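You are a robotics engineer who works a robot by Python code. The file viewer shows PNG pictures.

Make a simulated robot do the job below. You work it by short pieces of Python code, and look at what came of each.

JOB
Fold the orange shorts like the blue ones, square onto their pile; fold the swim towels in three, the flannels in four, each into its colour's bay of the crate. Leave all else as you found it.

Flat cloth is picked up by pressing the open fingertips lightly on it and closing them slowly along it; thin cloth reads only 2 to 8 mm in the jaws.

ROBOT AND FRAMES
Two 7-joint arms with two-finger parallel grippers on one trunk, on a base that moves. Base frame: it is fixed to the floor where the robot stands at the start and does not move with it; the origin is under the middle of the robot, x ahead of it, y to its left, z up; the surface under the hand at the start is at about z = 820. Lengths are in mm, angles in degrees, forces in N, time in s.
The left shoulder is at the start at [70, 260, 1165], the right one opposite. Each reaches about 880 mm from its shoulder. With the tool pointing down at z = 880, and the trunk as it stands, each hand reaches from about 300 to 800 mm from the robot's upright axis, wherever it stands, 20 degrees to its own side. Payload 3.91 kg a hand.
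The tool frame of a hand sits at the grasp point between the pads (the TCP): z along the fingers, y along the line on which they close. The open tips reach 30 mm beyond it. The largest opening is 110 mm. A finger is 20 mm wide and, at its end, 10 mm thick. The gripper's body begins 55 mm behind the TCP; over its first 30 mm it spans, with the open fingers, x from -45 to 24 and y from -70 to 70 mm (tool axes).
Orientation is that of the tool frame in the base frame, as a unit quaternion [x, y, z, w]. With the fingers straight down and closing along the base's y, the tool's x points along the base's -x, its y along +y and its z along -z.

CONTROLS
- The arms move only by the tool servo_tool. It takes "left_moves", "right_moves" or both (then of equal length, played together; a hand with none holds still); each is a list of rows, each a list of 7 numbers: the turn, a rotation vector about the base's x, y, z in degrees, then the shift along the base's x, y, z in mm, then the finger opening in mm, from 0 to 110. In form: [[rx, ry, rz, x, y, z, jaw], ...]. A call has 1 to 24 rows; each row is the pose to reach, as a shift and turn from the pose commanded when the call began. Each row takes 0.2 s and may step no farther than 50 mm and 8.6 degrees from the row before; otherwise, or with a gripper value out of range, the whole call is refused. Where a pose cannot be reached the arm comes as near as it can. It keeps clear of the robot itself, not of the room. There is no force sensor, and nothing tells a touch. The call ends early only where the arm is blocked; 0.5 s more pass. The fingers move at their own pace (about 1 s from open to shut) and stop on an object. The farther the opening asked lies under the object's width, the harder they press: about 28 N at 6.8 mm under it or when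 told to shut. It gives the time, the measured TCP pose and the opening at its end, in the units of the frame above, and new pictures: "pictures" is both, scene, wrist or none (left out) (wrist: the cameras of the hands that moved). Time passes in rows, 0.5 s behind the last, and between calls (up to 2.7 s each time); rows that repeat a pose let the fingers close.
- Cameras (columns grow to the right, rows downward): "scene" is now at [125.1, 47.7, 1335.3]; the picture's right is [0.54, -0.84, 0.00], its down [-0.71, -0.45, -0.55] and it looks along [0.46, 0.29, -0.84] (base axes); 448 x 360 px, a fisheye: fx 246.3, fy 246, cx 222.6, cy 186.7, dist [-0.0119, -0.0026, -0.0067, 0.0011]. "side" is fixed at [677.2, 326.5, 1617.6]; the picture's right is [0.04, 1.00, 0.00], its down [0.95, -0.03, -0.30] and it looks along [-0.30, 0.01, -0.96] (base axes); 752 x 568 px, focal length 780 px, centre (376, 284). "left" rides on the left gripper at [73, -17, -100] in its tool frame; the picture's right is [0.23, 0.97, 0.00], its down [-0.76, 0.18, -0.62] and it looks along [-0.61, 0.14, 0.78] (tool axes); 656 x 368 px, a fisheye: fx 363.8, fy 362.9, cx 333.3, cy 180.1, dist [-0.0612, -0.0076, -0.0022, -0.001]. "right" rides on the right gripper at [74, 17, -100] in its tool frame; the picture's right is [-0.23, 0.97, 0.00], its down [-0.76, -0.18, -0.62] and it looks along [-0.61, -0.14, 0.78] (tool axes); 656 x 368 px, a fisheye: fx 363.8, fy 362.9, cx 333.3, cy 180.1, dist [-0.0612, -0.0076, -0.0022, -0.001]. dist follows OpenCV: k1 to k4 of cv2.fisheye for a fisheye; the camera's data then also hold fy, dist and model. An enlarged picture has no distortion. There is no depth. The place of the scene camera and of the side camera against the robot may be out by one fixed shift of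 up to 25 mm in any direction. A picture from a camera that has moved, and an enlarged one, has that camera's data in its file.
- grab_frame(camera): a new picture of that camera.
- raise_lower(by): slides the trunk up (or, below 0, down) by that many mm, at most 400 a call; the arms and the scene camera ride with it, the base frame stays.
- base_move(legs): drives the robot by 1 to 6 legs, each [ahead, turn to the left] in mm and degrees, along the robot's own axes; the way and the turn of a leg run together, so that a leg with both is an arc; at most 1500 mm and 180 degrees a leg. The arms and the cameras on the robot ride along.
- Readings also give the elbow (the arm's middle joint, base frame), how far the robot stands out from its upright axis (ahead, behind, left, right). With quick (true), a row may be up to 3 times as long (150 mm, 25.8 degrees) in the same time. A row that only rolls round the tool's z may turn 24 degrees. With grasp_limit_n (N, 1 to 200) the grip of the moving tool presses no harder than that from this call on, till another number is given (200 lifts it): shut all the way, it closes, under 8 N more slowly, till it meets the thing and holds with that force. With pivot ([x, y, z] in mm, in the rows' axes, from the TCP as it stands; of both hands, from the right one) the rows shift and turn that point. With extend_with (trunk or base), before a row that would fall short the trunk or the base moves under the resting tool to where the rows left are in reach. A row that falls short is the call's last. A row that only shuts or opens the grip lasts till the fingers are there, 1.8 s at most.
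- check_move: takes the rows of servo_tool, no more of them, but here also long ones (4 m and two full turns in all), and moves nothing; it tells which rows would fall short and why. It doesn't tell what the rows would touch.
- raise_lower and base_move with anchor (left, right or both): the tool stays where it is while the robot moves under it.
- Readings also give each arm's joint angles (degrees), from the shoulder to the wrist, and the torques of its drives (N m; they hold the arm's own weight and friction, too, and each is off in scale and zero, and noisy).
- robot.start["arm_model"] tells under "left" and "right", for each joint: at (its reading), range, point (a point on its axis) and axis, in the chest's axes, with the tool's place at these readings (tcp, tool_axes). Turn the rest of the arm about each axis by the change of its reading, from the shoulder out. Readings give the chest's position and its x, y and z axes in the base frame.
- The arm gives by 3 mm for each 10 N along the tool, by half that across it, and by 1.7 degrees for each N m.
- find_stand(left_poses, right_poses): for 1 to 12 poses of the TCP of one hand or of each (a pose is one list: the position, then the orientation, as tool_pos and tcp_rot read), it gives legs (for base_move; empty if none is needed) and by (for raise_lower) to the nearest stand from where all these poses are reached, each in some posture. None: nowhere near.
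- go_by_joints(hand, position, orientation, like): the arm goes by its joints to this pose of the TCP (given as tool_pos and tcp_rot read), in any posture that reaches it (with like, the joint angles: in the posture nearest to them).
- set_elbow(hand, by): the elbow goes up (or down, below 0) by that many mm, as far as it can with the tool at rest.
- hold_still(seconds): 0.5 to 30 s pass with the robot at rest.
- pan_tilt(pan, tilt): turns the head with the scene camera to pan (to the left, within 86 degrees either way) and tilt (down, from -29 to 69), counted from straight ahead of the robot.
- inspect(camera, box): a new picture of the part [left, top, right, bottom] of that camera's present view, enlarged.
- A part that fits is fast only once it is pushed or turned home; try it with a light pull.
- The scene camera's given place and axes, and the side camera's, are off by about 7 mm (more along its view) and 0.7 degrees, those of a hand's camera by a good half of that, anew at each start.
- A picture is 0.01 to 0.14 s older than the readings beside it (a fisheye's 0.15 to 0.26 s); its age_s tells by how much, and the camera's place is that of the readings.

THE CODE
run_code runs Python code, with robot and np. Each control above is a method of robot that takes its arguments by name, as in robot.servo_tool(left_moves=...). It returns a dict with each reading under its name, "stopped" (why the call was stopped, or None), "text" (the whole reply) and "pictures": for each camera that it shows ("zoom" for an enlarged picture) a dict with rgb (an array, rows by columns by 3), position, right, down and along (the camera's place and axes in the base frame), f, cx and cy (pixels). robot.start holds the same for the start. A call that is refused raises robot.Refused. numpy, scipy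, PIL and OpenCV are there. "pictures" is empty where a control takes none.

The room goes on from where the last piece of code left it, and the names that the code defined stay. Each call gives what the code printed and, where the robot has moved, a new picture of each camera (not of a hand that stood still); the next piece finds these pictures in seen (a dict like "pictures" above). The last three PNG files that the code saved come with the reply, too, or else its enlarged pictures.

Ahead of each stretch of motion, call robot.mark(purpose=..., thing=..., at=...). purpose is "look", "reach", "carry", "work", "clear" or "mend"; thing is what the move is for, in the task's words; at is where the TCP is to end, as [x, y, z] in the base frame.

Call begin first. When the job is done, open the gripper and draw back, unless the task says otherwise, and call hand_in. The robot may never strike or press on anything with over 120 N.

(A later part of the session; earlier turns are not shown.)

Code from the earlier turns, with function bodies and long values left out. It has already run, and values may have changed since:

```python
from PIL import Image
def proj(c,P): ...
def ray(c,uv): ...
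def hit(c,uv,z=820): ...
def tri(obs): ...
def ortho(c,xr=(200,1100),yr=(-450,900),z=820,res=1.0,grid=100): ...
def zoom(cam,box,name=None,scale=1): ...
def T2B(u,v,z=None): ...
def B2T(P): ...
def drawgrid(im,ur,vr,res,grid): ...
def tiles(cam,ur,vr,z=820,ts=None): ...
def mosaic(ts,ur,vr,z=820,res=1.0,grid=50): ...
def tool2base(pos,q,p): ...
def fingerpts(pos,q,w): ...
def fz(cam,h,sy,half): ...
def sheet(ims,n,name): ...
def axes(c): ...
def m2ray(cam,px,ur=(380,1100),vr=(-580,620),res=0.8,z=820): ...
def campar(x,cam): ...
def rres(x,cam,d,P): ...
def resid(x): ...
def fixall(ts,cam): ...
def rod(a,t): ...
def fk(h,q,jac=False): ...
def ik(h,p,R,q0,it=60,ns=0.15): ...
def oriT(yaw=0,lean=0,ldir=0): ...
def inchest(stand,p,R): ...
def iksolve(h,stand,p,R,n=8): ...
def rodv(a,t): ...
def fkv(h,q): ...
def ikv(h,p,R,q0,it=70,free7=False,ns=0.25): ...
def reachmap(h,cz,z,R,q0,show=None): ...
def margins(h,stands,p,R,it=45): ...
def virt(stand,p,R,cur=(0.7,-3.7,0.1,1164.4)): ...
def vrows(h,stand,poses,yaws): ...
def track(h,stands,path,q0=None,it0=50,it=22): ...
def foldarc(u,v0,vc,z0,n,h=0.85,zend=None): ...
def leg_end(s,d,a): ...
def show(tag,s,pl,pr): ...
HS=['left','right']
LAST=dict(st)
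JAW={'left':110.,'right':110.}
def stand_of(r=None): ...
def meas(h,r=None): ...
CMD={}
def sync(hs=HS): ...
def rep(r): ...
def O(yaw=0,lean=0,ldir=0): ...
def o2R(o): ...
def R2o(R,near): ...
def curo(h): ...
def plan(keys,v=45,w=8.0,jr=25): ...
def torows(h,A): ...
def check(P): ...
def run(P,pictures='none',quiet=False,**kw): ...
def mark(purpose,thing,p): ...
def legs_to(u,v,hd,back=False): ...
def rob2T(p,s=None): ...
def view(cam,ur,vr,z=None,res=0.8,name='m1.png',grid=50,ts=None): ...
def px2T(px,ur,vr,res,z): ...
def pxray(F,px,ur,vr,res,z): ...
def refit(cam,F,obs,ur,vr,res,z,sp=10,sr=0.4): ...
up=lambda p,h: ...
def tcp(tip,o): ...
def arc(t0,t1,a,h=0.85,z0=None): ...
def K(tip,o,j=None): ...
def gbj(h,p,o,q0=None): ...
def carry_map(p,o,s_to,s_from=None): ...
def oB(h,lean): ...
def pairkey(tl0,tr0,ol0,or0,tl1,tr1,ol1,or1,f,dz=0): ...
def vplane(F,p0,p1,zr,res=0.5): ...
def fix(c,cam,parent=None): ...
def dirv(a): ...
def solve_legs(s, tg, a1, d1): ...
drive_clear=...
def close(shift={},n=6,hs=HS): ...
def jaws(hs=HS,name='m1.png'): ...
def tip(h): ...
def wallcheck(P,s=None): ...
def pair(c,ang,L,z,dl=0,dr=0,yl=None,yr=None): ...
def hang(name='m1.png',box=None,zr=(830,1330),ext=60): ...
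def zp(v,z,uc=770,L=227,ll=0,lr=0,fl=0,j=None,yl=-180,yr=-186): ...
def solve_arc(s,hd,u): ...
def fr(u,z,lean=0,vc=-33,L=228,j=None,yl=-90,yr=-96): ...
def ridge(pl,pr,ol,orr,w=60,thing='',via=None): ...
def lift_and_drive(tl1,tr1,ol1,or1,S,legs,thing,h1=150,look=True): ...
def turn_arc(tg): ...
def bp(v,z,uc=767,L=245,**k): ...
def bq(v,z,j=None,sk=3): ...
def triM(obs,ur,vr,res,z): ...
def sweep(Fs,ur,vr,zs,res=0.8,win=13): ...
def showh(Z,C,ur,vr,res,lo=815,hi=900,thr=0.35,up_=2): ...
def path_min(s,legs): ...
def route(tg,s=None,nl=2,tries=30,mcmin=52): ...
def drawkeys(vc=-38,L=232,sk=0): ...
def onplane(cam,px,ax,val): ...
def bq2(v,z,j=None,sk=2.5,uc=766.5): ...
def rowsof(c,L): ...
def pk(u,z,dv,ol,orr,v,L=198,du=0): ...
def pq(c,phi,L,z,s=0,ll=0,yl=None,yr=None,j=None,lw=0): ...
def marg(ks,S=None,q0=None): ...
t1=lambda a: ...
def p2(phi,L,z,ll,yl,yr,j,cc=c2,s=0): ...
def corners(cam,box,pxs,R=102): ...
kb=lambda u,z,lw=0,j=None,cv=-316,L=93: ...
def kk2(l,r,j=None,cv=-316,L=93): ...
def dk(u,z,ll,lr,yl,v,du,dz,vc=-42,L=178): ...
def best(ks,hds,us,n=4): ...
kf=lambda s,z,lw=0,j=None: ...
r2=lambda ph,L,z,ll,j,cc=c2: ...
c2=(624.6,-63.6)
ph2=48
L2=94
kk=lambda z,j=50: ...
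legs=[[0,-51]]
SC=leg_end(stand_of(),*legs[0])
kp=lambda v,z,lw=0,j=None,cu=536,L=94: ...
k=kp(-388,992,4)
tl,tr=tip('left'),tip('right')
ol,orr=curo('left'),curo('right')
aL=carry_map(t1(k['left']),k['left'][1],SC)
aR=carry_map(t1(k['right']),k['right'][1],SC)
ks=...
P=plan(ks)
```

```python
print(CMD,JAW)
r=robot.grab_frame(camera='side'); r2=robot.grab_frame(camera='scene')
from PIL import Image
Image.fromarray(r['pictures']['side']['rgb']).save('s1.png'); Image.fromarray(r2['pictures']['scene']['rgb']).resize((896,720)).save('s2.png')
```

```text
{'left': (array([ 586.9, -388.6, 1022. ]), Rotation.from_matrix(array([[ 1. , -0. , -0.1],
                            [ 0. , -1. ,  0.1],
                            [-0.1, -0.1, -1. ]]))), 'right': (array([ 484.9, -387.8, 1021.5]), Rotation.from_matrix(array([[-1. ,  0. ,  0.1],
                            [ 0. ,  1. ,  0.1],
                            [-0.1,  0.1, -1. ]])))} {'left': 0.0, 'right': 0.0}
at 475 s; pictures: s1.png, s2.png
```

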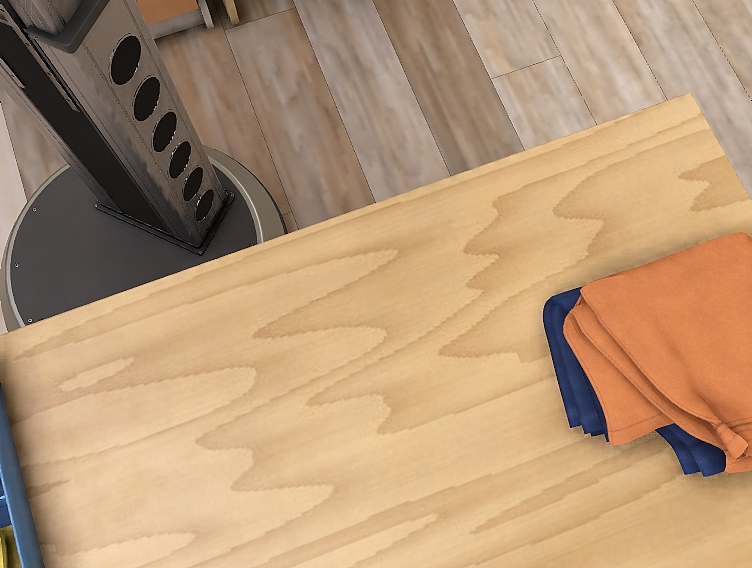

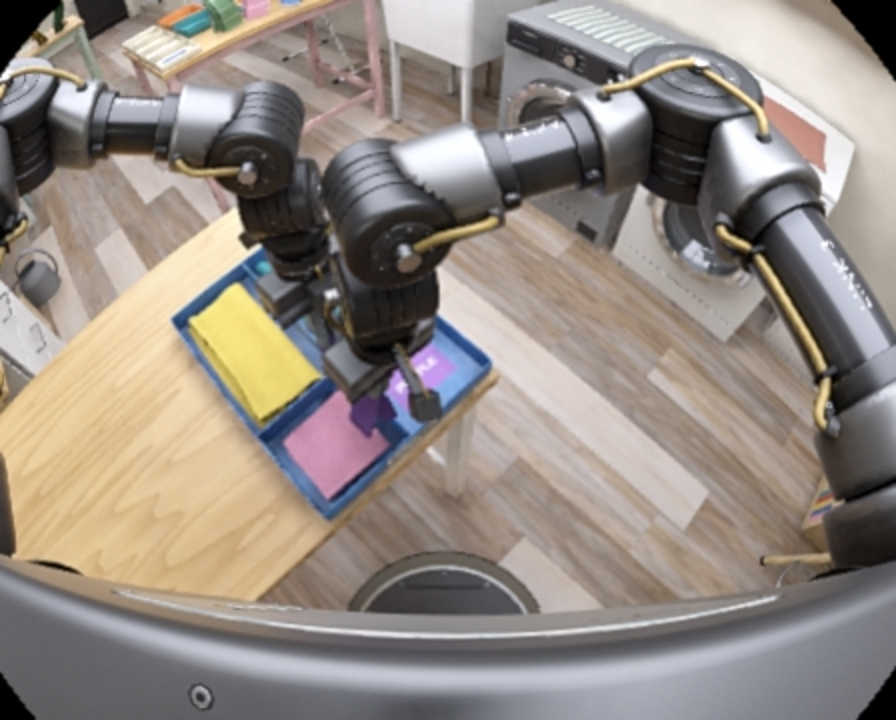

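```python
ks=[dict(kp(-364,946),v=25),dict(kp(-393,932,3),v=14),dict(kp(-422,925,8),v=14),dict(kp(-447,910,10),v=14),dict(kp(-469,888,12),v=14),dict(kp(-492,861,10),v=14),dict(kp(-522,835,8),v=14)]
marg(ks)
P=plan(ks);check(P)
a=robot.grab_frame(camera='left')['pictures']['left'];b=robot.grab_frame(camera='right')['pictures']['right']
z=zoom('scene',(130,150,250,260))
sheet([Image.fromarray(a['rgb']),Image.fromarray(b['rgb'])],2,'s1.png');Image.fromarray(z['rgb']).save('s2.png')
```

```text
left [[26. 25. 23. 22. 20. 19. 12.]] [38. 36. 33. 29. 24. 19. 12.]
right [[ 8. 14. 21. 25. 28. 28. 29.]] [158. 151. 143. 136. 129. 124. 118.]
check(17 rows): every row is in reach
at 475 s; pictures: scene, side, s1.png, s2.png
```

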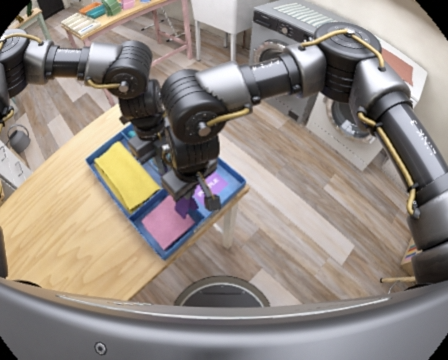

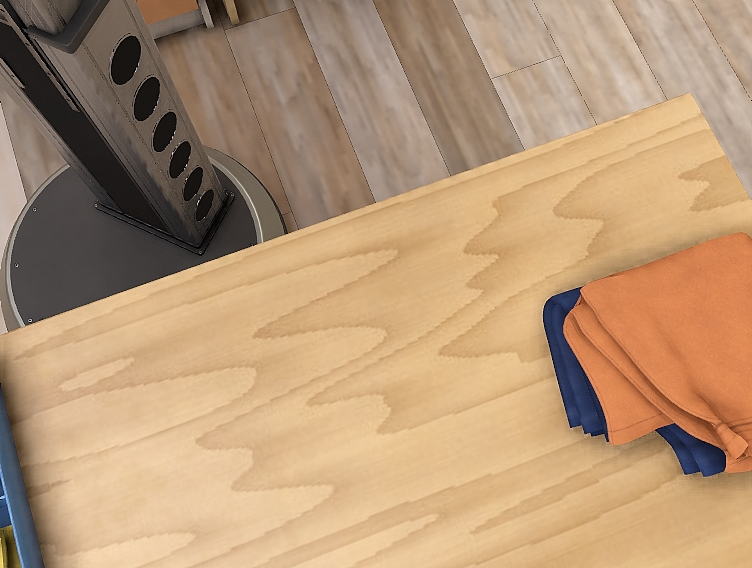

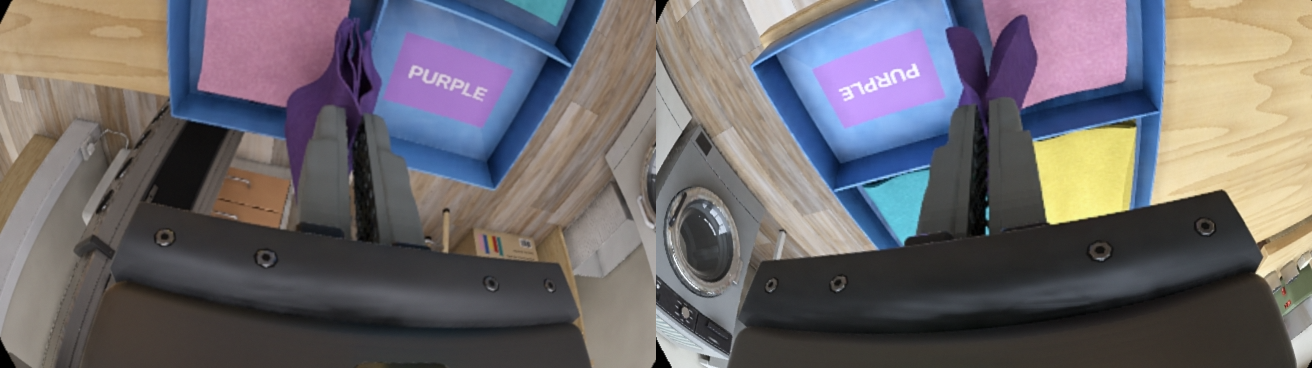

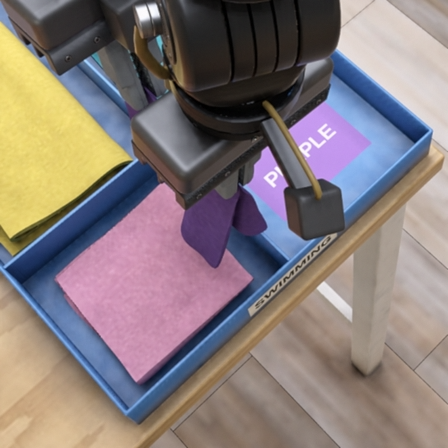

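```python
mark('carry','purple flannel',(536,-522,865))
P=plan([dict(kp(-366,975),v=20),dict(kp(-364,946),v=16)])
if check(P):
    r=run(P)
    a=robot.grab_frame(camera='left')['pictures']['left'];b=robot.grab_frame(camera='right')['pictures']['right']
    z=zoom('scene',(130,150,250,260))
    sheet([Image.fromarray(a['rgb']),Image.fromarray(b['rgb'])],2,'s1.png');Image.fromarray(z['rgb']).resize((896,896)).save('s2.png')
```

```text
check(4 rows): every row is in reach
t 476.5 stand [ 154.4 -168.4  -45.2 1341.2]
  left [ 585.7 -363.7  974.7] err [-1.5  0.3 -1. ] ang 0.2 w 6.4 q [  95   24 -121  111  -56    0   39]
  right [ 486.5 -364.5  977.3] err [ 1.7 -0.5  1.6] ang 0.2 w 3.8 q [  87  -14 -108  100  -70  -14  158]
at 477 s; pictures: scene, right, left, side, s1.png, s2.png
```

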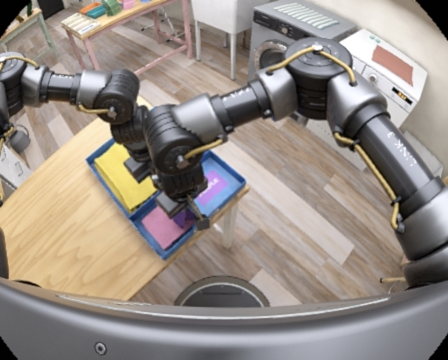

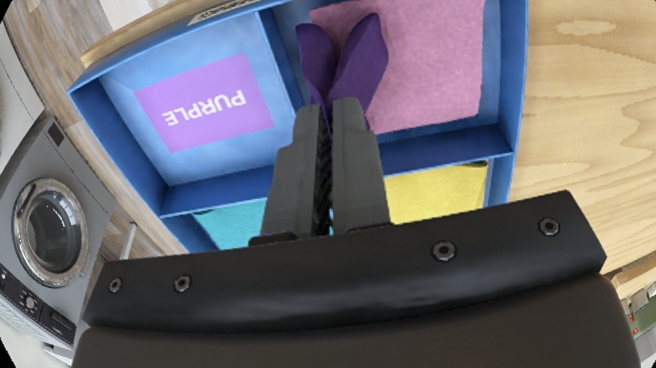

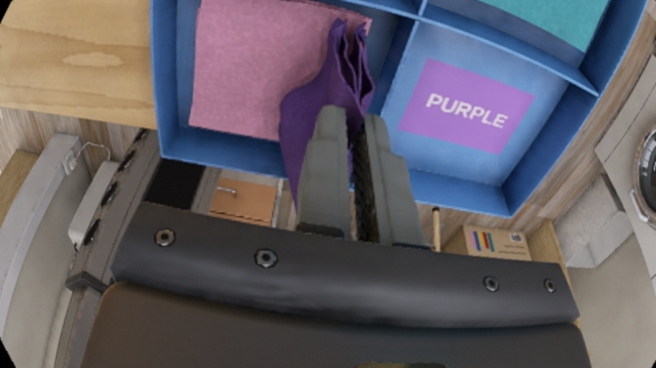

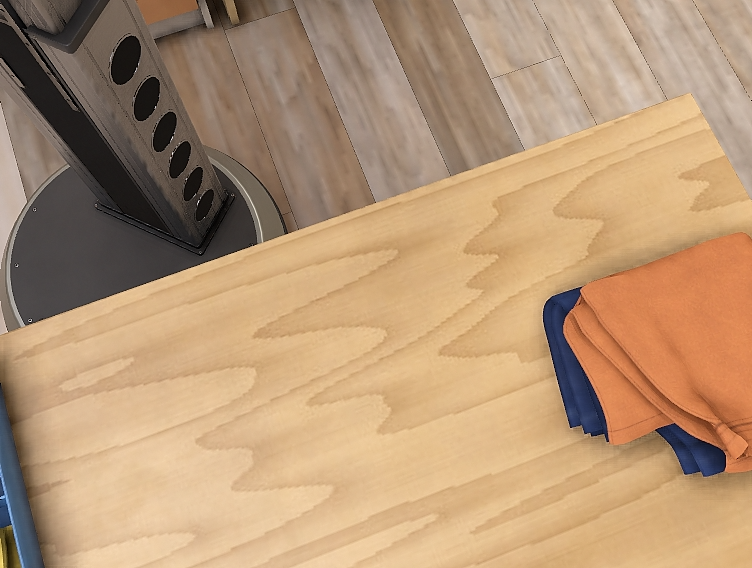

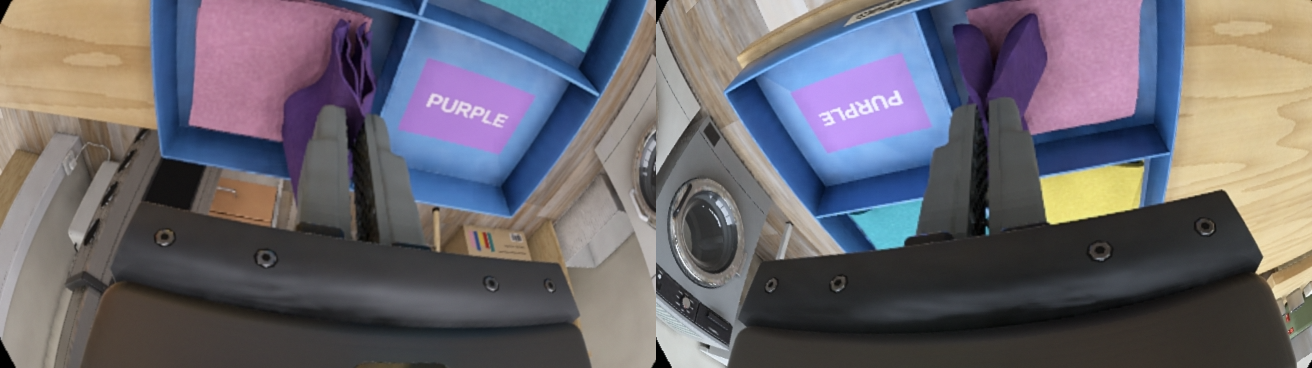

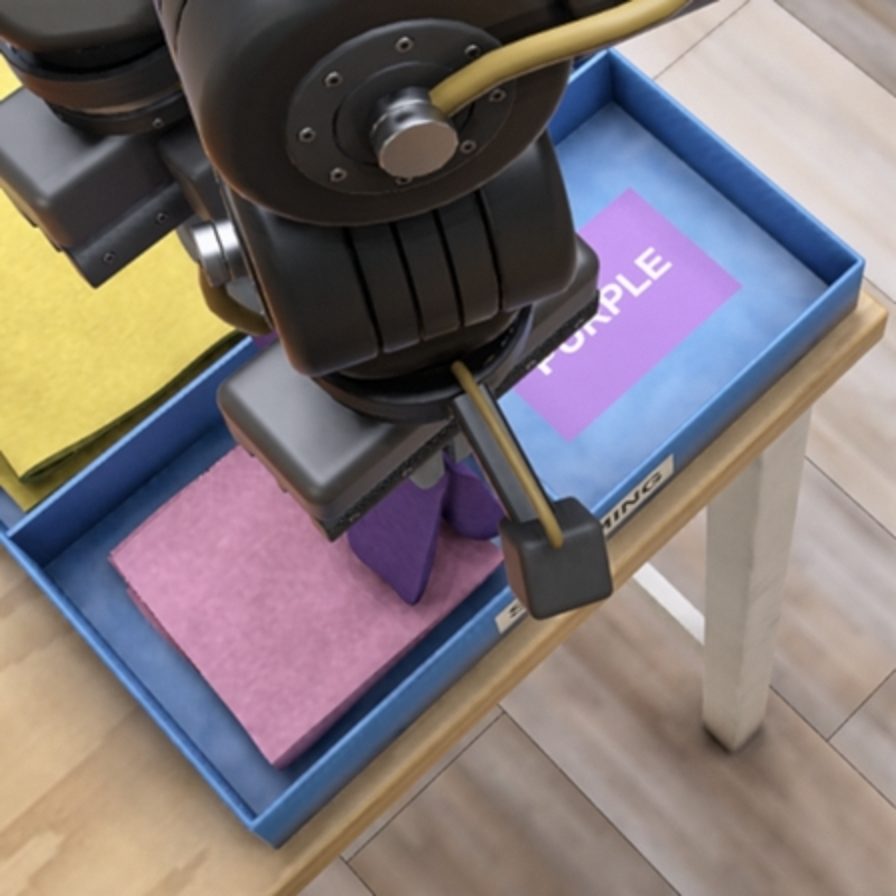

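```python
mark('carry','purple flannel',(536,-522,865))
ks=[dict(kp(-393,932,3),v=14),dict(kp(-422,925,8),v=14),dict(kp(-447,910,10),v=14),dict(kp(-469,888,12),v=14),dict(kp(-492,861,10),v=14)]
P=plan(ks)
def looks(box=(150,140,270,260)):
    a=robot.grab_frame(camera='left')['pictures']['left'];b=robot.grab_frame(camera='right')['pictures']['right']
    z=zoom('scene',box)
    za=zoom('left',(200,0,480,200));zb=zoom('right',(200,0,480,200))
    sheet([Image.fromarray(za['rgb']),Image.fromarray(zb['rgb'])],2,'s1.png');Image.fromarray(z['rgb']).resize((896,896)).save('s2.png')
    return a,b,z
if check(P):
    r=run(P);looks()
```

```text
check(12 rows): every row is in reach
t 479.9 stand [ 154.4 -168.4  -45.2 1339.8]
  left [ 586.3 -497.   889.4] err [-0.8  0.2 -0.9] ang 0.2 w 6.3 q [  84   -4 -128   59  -60   24   23]
  right [ 485.1 -497.2  890.4] err [0.2 0.  0.1] ang 0.3 w 3.8 q [  78    5 -113   87  -53   -7  125]
at 480 s; pictures: scene, right, left, side, s1.png, s2.png
```

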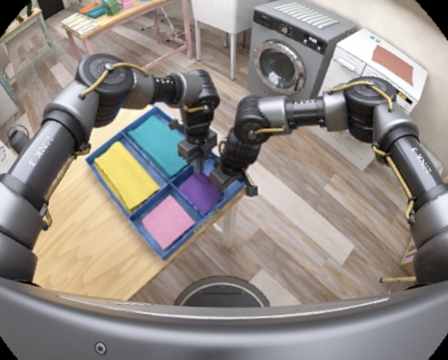

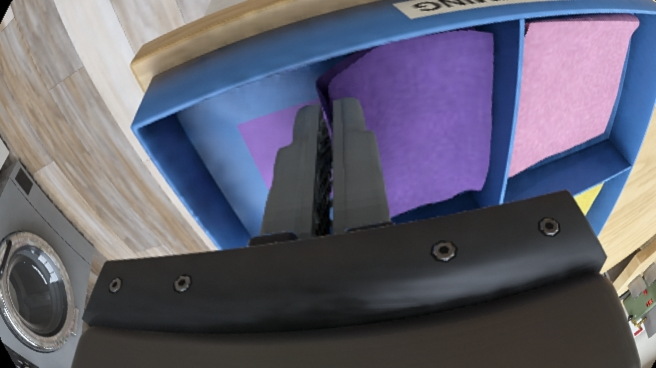

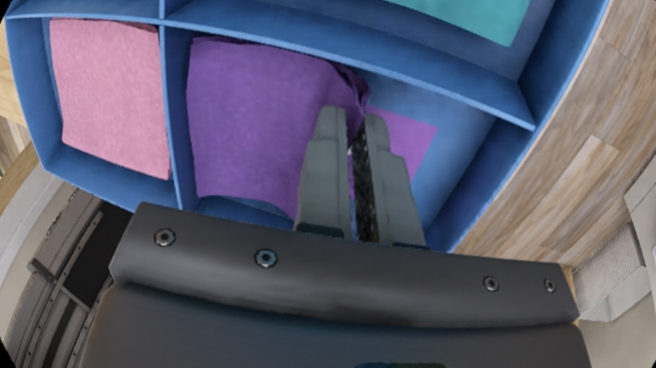

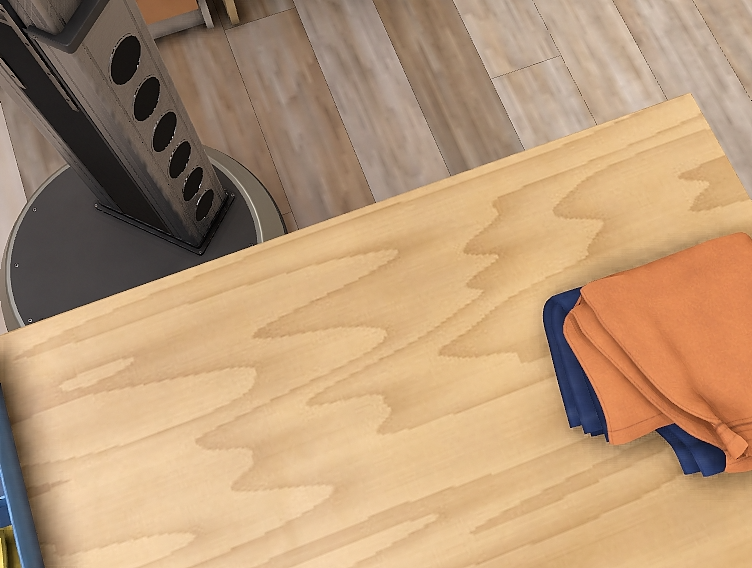

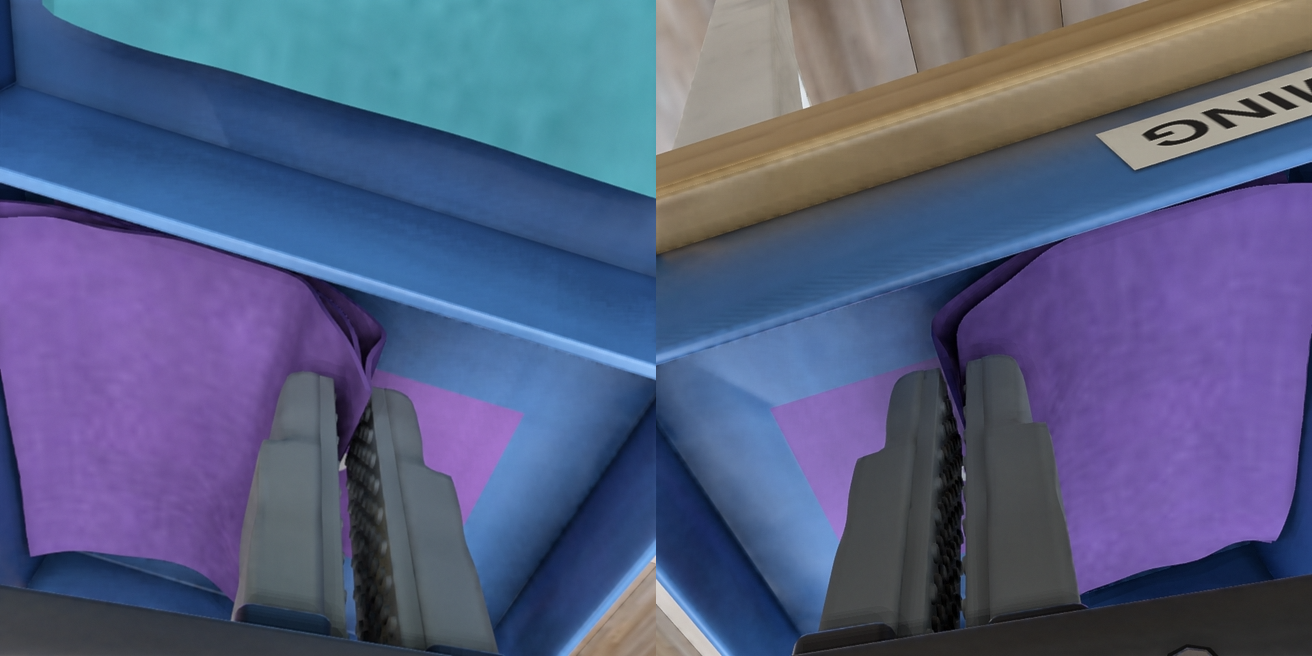

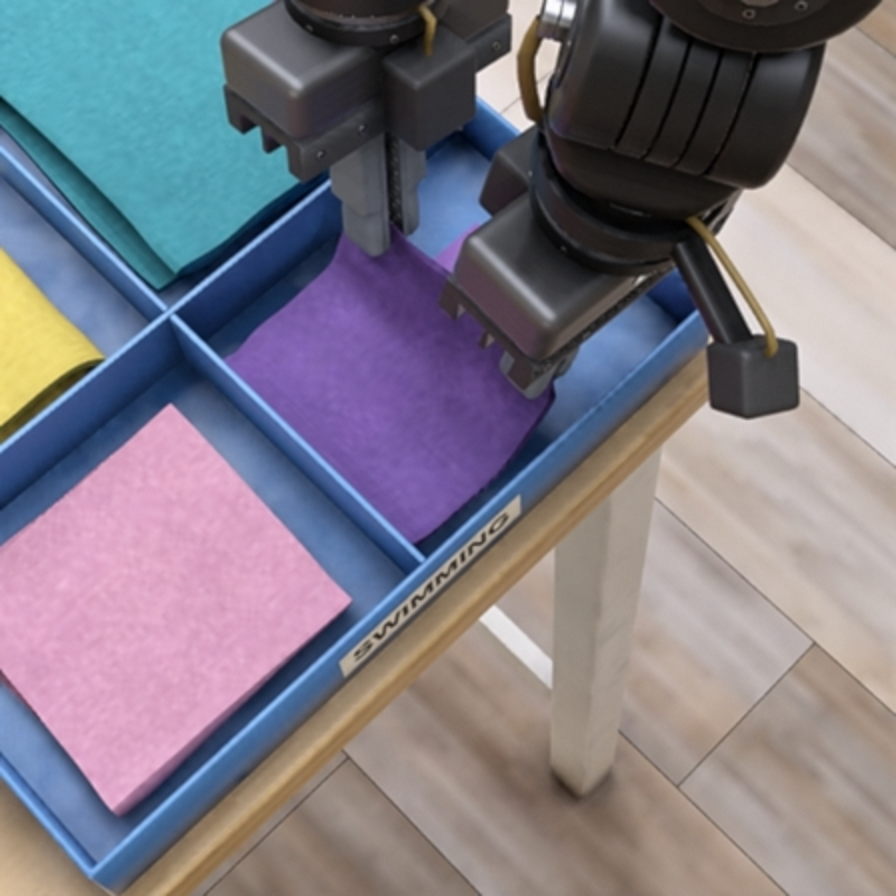

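```python
mark('carry','purple flannel',(536,-530,865))
ks=[dict(kp(-512,845,9),v=12),dict(kp(-526,835,8),v=12)]
marg(ks)
P=plan(ks)
if check(P):
    r=run(P);looks()
```

```text
left [[15. 11.]] [14. 12.]
right [[29. 30.]] [119. 117.]
check(4 rows): every row is in reach
t 481.9 stand [ 154.4 -168.4  -45.2 1341.7]
  left [ 588.  -530.9  864.9] err [ 0.8 -0.7  0.5] ang 0.3 w 6.8 q [  77  -12 -131   38  -61   29   14]
  right [ 485.7 -530.3  865.3] err [ 0.8 -0.2  0.9] ang 0.3 w 3.9 q [  76    6 -115   81  -51   -6  119]
at 482 s; pictures: scene, right, left, side, s1.png, s2.png
```

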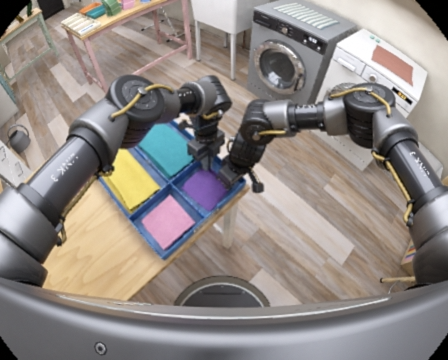

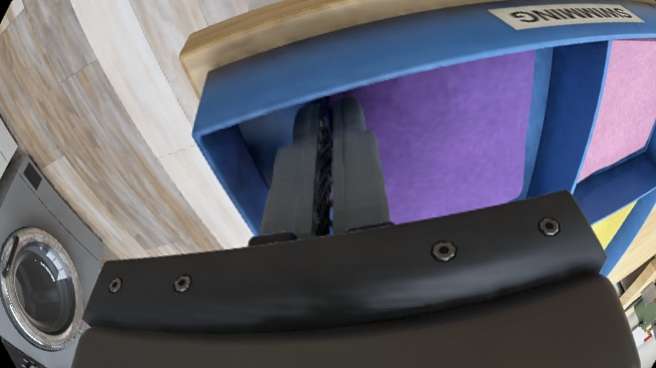

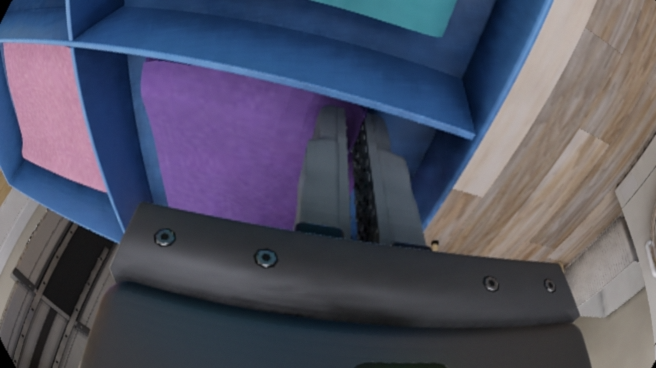

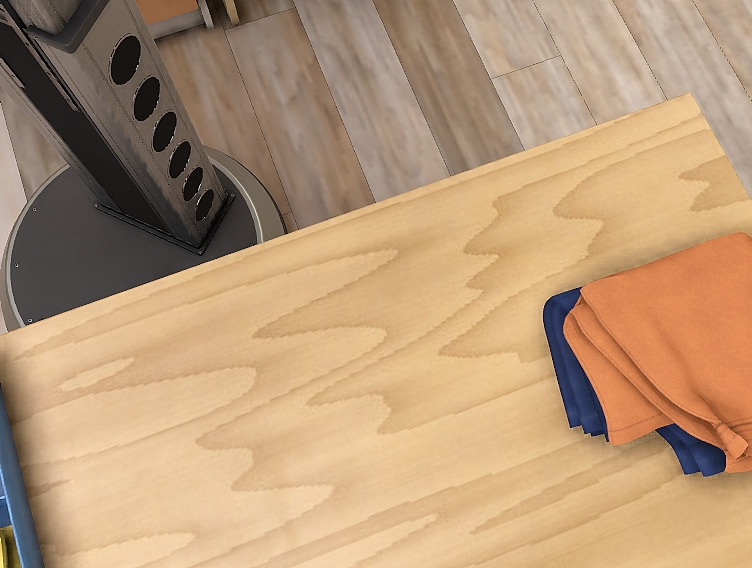

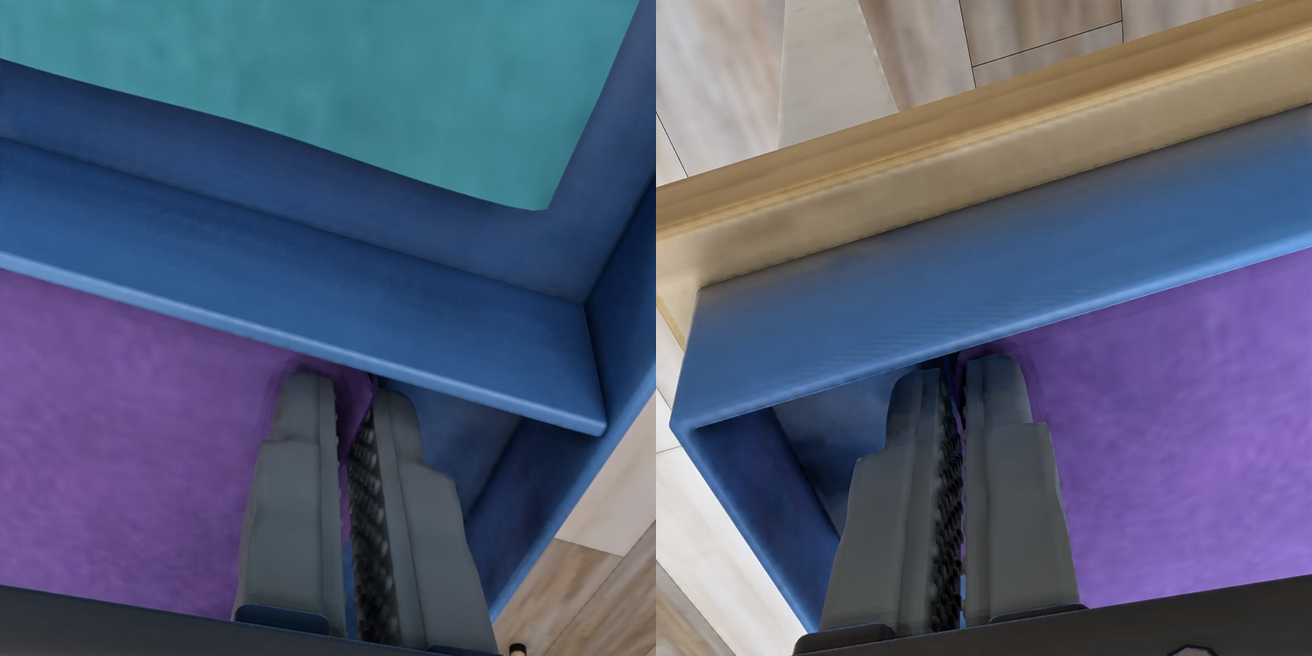

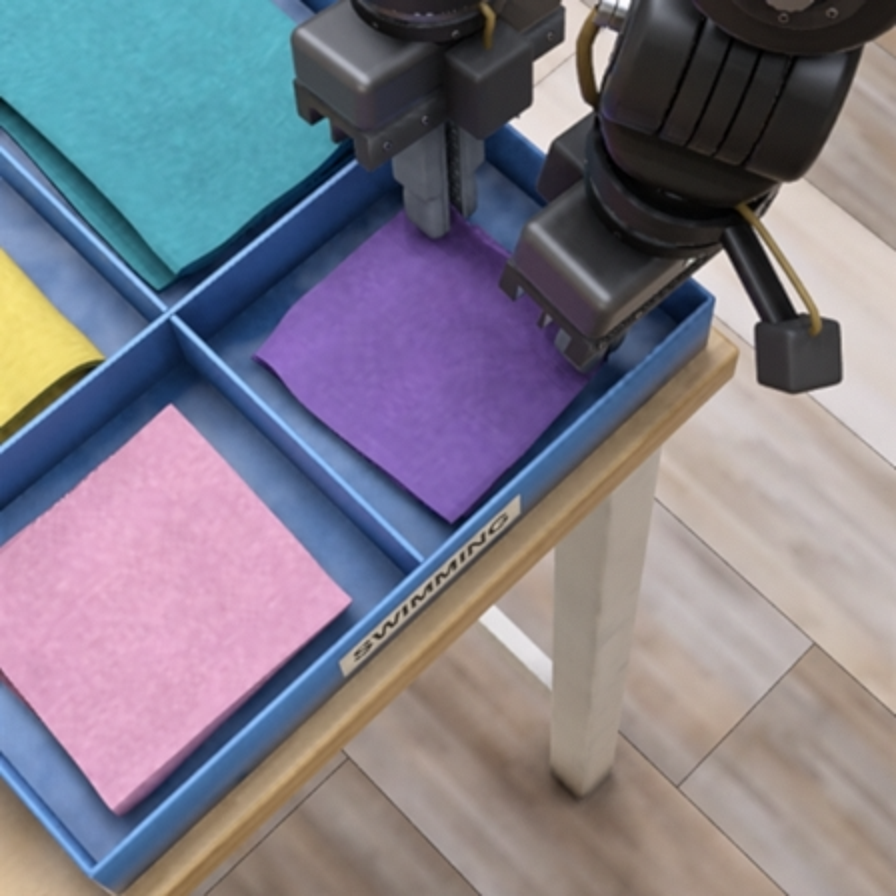

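```python
ks=[dict(kp(-528,834,5),v=12),dict(kp(-530,835,2,j=14),n=2.5),dict(kp(-533,868,0,j=16),v=16),dict(kp(-530,915,0,j=26,L=110),v=30),dict(kp(-515,965,0,j=34,L=135),v=35)]
marg(ks)
P=plan(ks)
if check(P):
    mark('clear','purple flannel',(536,-515,995))
    r=run(P);looks()
```

```text
left [[15. 19. 23. 23. 23.]] [12. 13. 17. 21. 25.]
right [[28. 27. 24. 23. 22.]] [118. 120. 126. 133. 142.]
check(9 rows): every row is in reach
t 485.1 stand [ 154.4 -168.4  -45.2 1342. ]
  left [ 609. -514.  993.] err [ 1.3  1.  -1.7] ang 0.2 w 33.3 q [  92    7 -113   74  -65   15   24]
  right [ 466.1 -514.8  994.4] err [ 1.8  0.2 -0.3] ang 0.4 w 34.0 q [  91    6 -109  103  -66  -10  141]
at 485 s; pictures: scene, right, left, side, s1.png, s2.png
```

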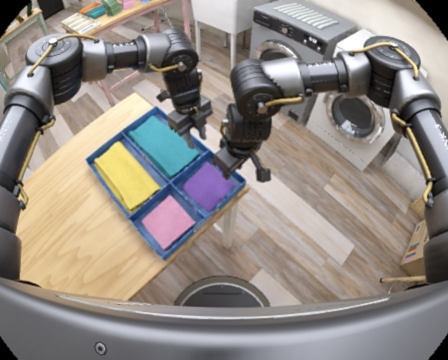

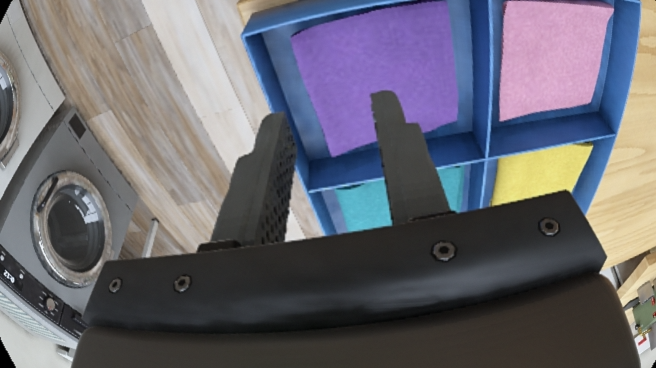

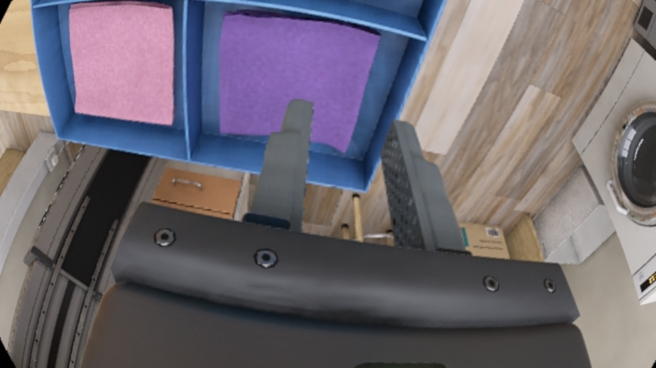

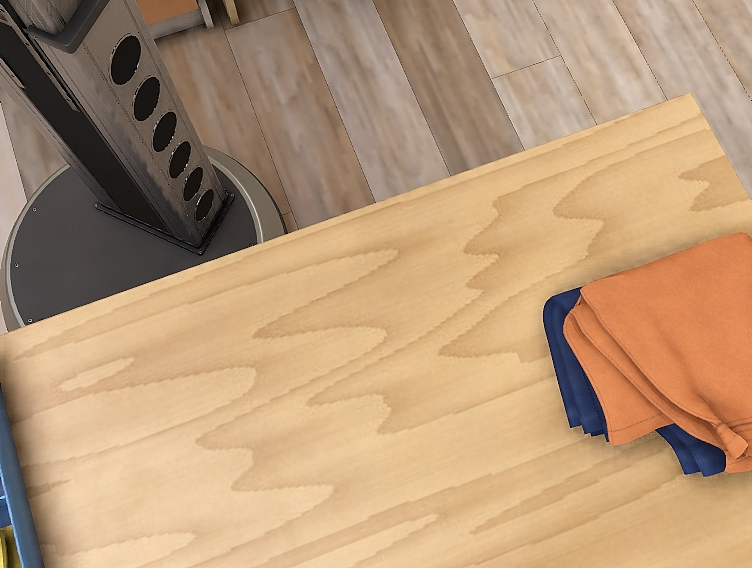

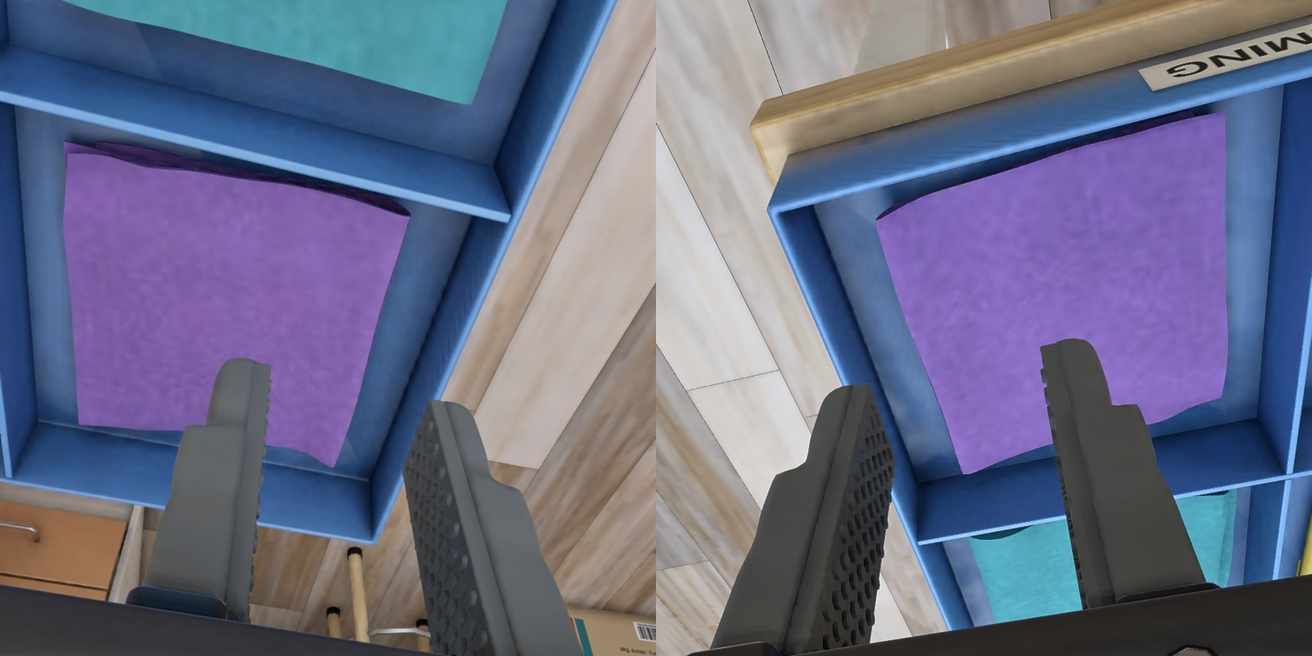

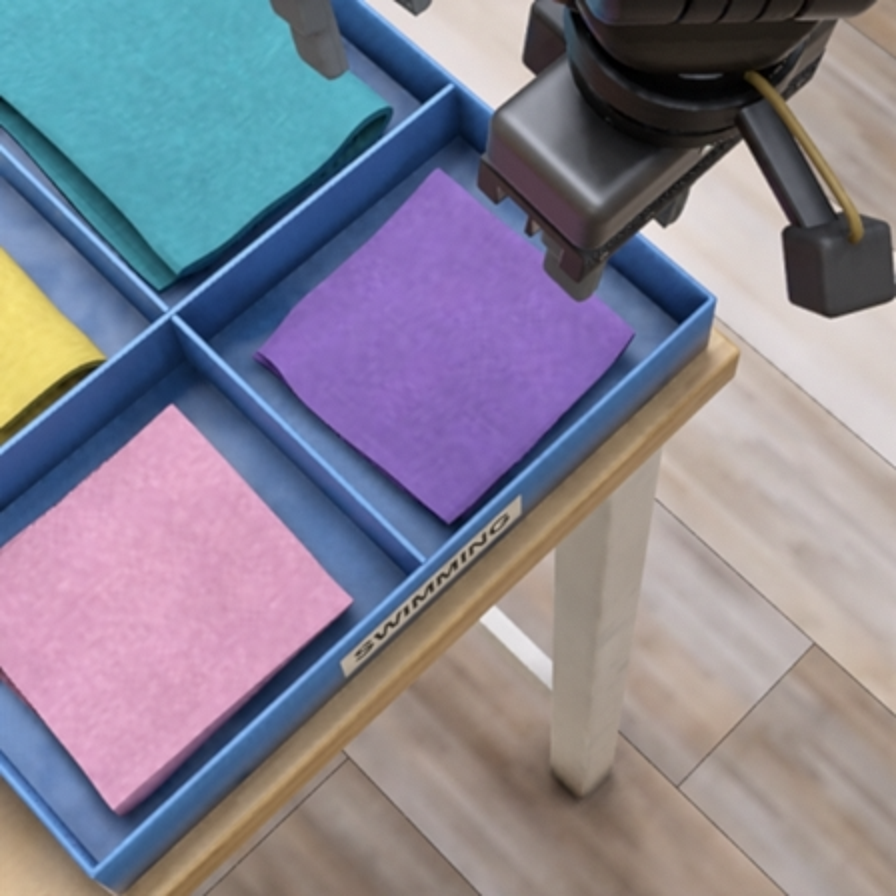

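```python
z1=zoom('left',(210,0,300,50));z2=zoom('left',(300,0,390,60));z3=zoom('right',(280,0,380,60));z4=zoom('right',(370,0,470,50))
sheet([Image.fromarray(z['rgb']) for z in (z1,z2,z3,z4)],2,'s1.png')
F,im=view('scene',(440,940),(-590,-210),z=833,res=0.55,name='s2.png')
print(im.size)
```

```text
(691, 910)
at 485 s; pictures: s1.png, s2.png
```

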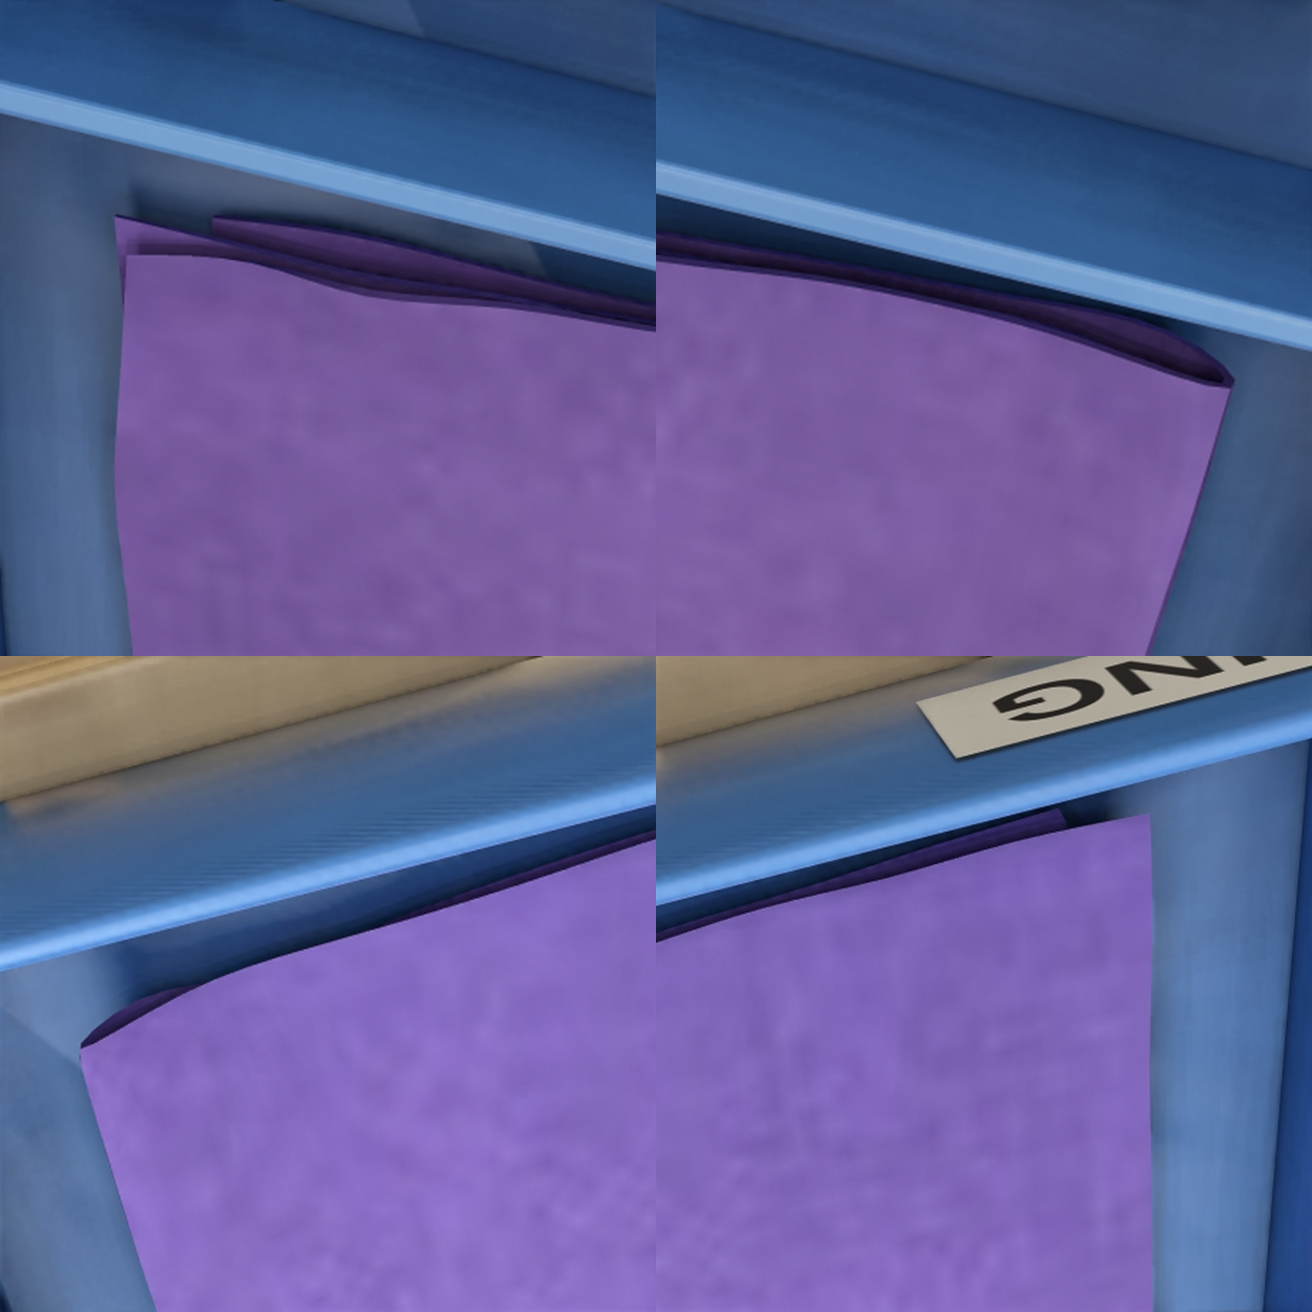

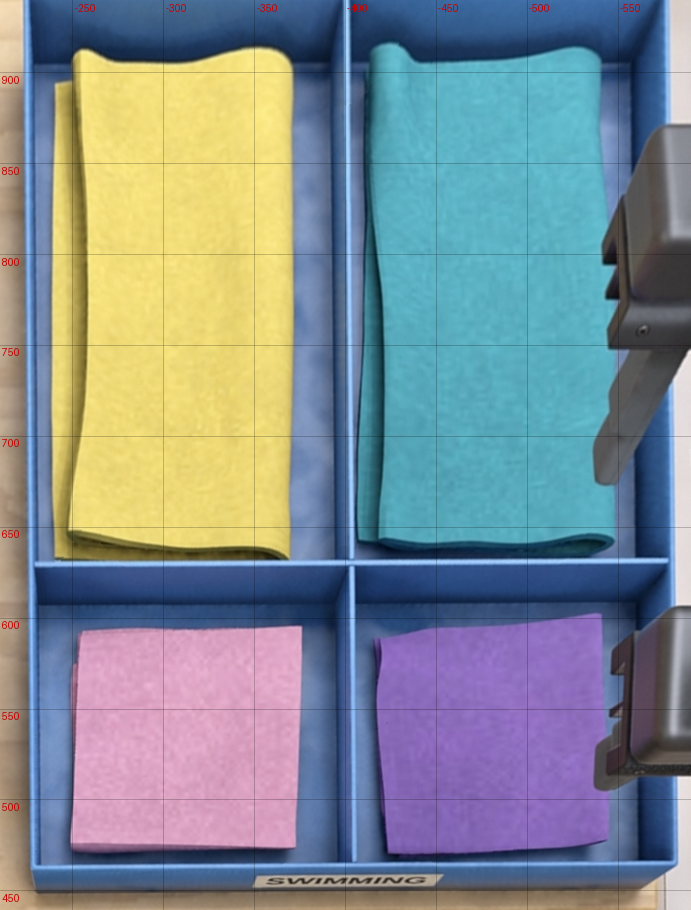

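```python
z=zoom('side',(500,190,752,500));Image.fromarray(z['rgb']).save('s1.png')
for yl,yr in [(-180,-360),(-195,-340),(-195,-380)]:
    ks=[dict(left=K(np.array([575,-455,1030.]),O((yl-180)/2,4,180),60),right=K(np.array([420,-515,1030.]),O((yr-360)/2,4,0),60)),
        dict(left=K(np.array([535,-370,1070.]),O(yl),80),right=K(np.array([365,-520,1070.]),O(yr),80))]
    print(yl,yr);marg(ks)
print(curo('left'),curo('right'))
```

```text
-180 -360
left [[25. 18.]] [43. 62.]
right [[21. 16.]] [151. 156.]
-195 -340
left [[25. 18.]] [36. 47.]
right [[25. 18.]] [142. 136.]
-195 -380
left [[25. 18.]] [36. 47.]
right [[11. -4.]] [161. 168.]
[-180.   -8.    0.] [-360.    8.    0.]
at 485 s; pictures: s1.png
```

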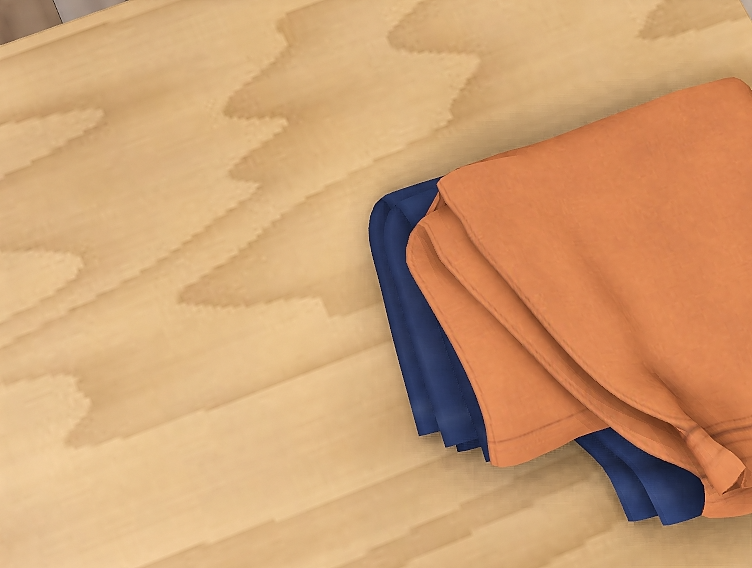

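```python
s0=robot.start['pictures']['side']['rgb'];s1=robot.grab_frame(camera='side')['pictures']['side']['rgb']
a=Image.fromarray(s0[190:510,480:752]).resize((816,960),Image.LANCZOS);b=Image.fromarray(s1[190:510,480:752]).resize((816,960),Image.LANCZOS)
sheet([a,b],2,'s1.png')
Image.fromarray(robot.start['pictures']['scene']['rgb']).resize((1344,1080),Image.LANCZOS).save('s2.png')
import glob,os
print(sorted(glob.glob('*.png'),key=os.path.getmtime)[-30:])
```

```text
['scene0.png', 'o1.png', 'o2.png', 'z.png', 'z1.png', 'z2.png', 'z3.png', 'f1.png', 'f2.png', 'y1.png', 'y2.png', 'side.png', 'm3.png', 'm1.png', 'm2.png', 's1.png', 's2.png']
at 485 s; pictures: s1.png, s2.png
```

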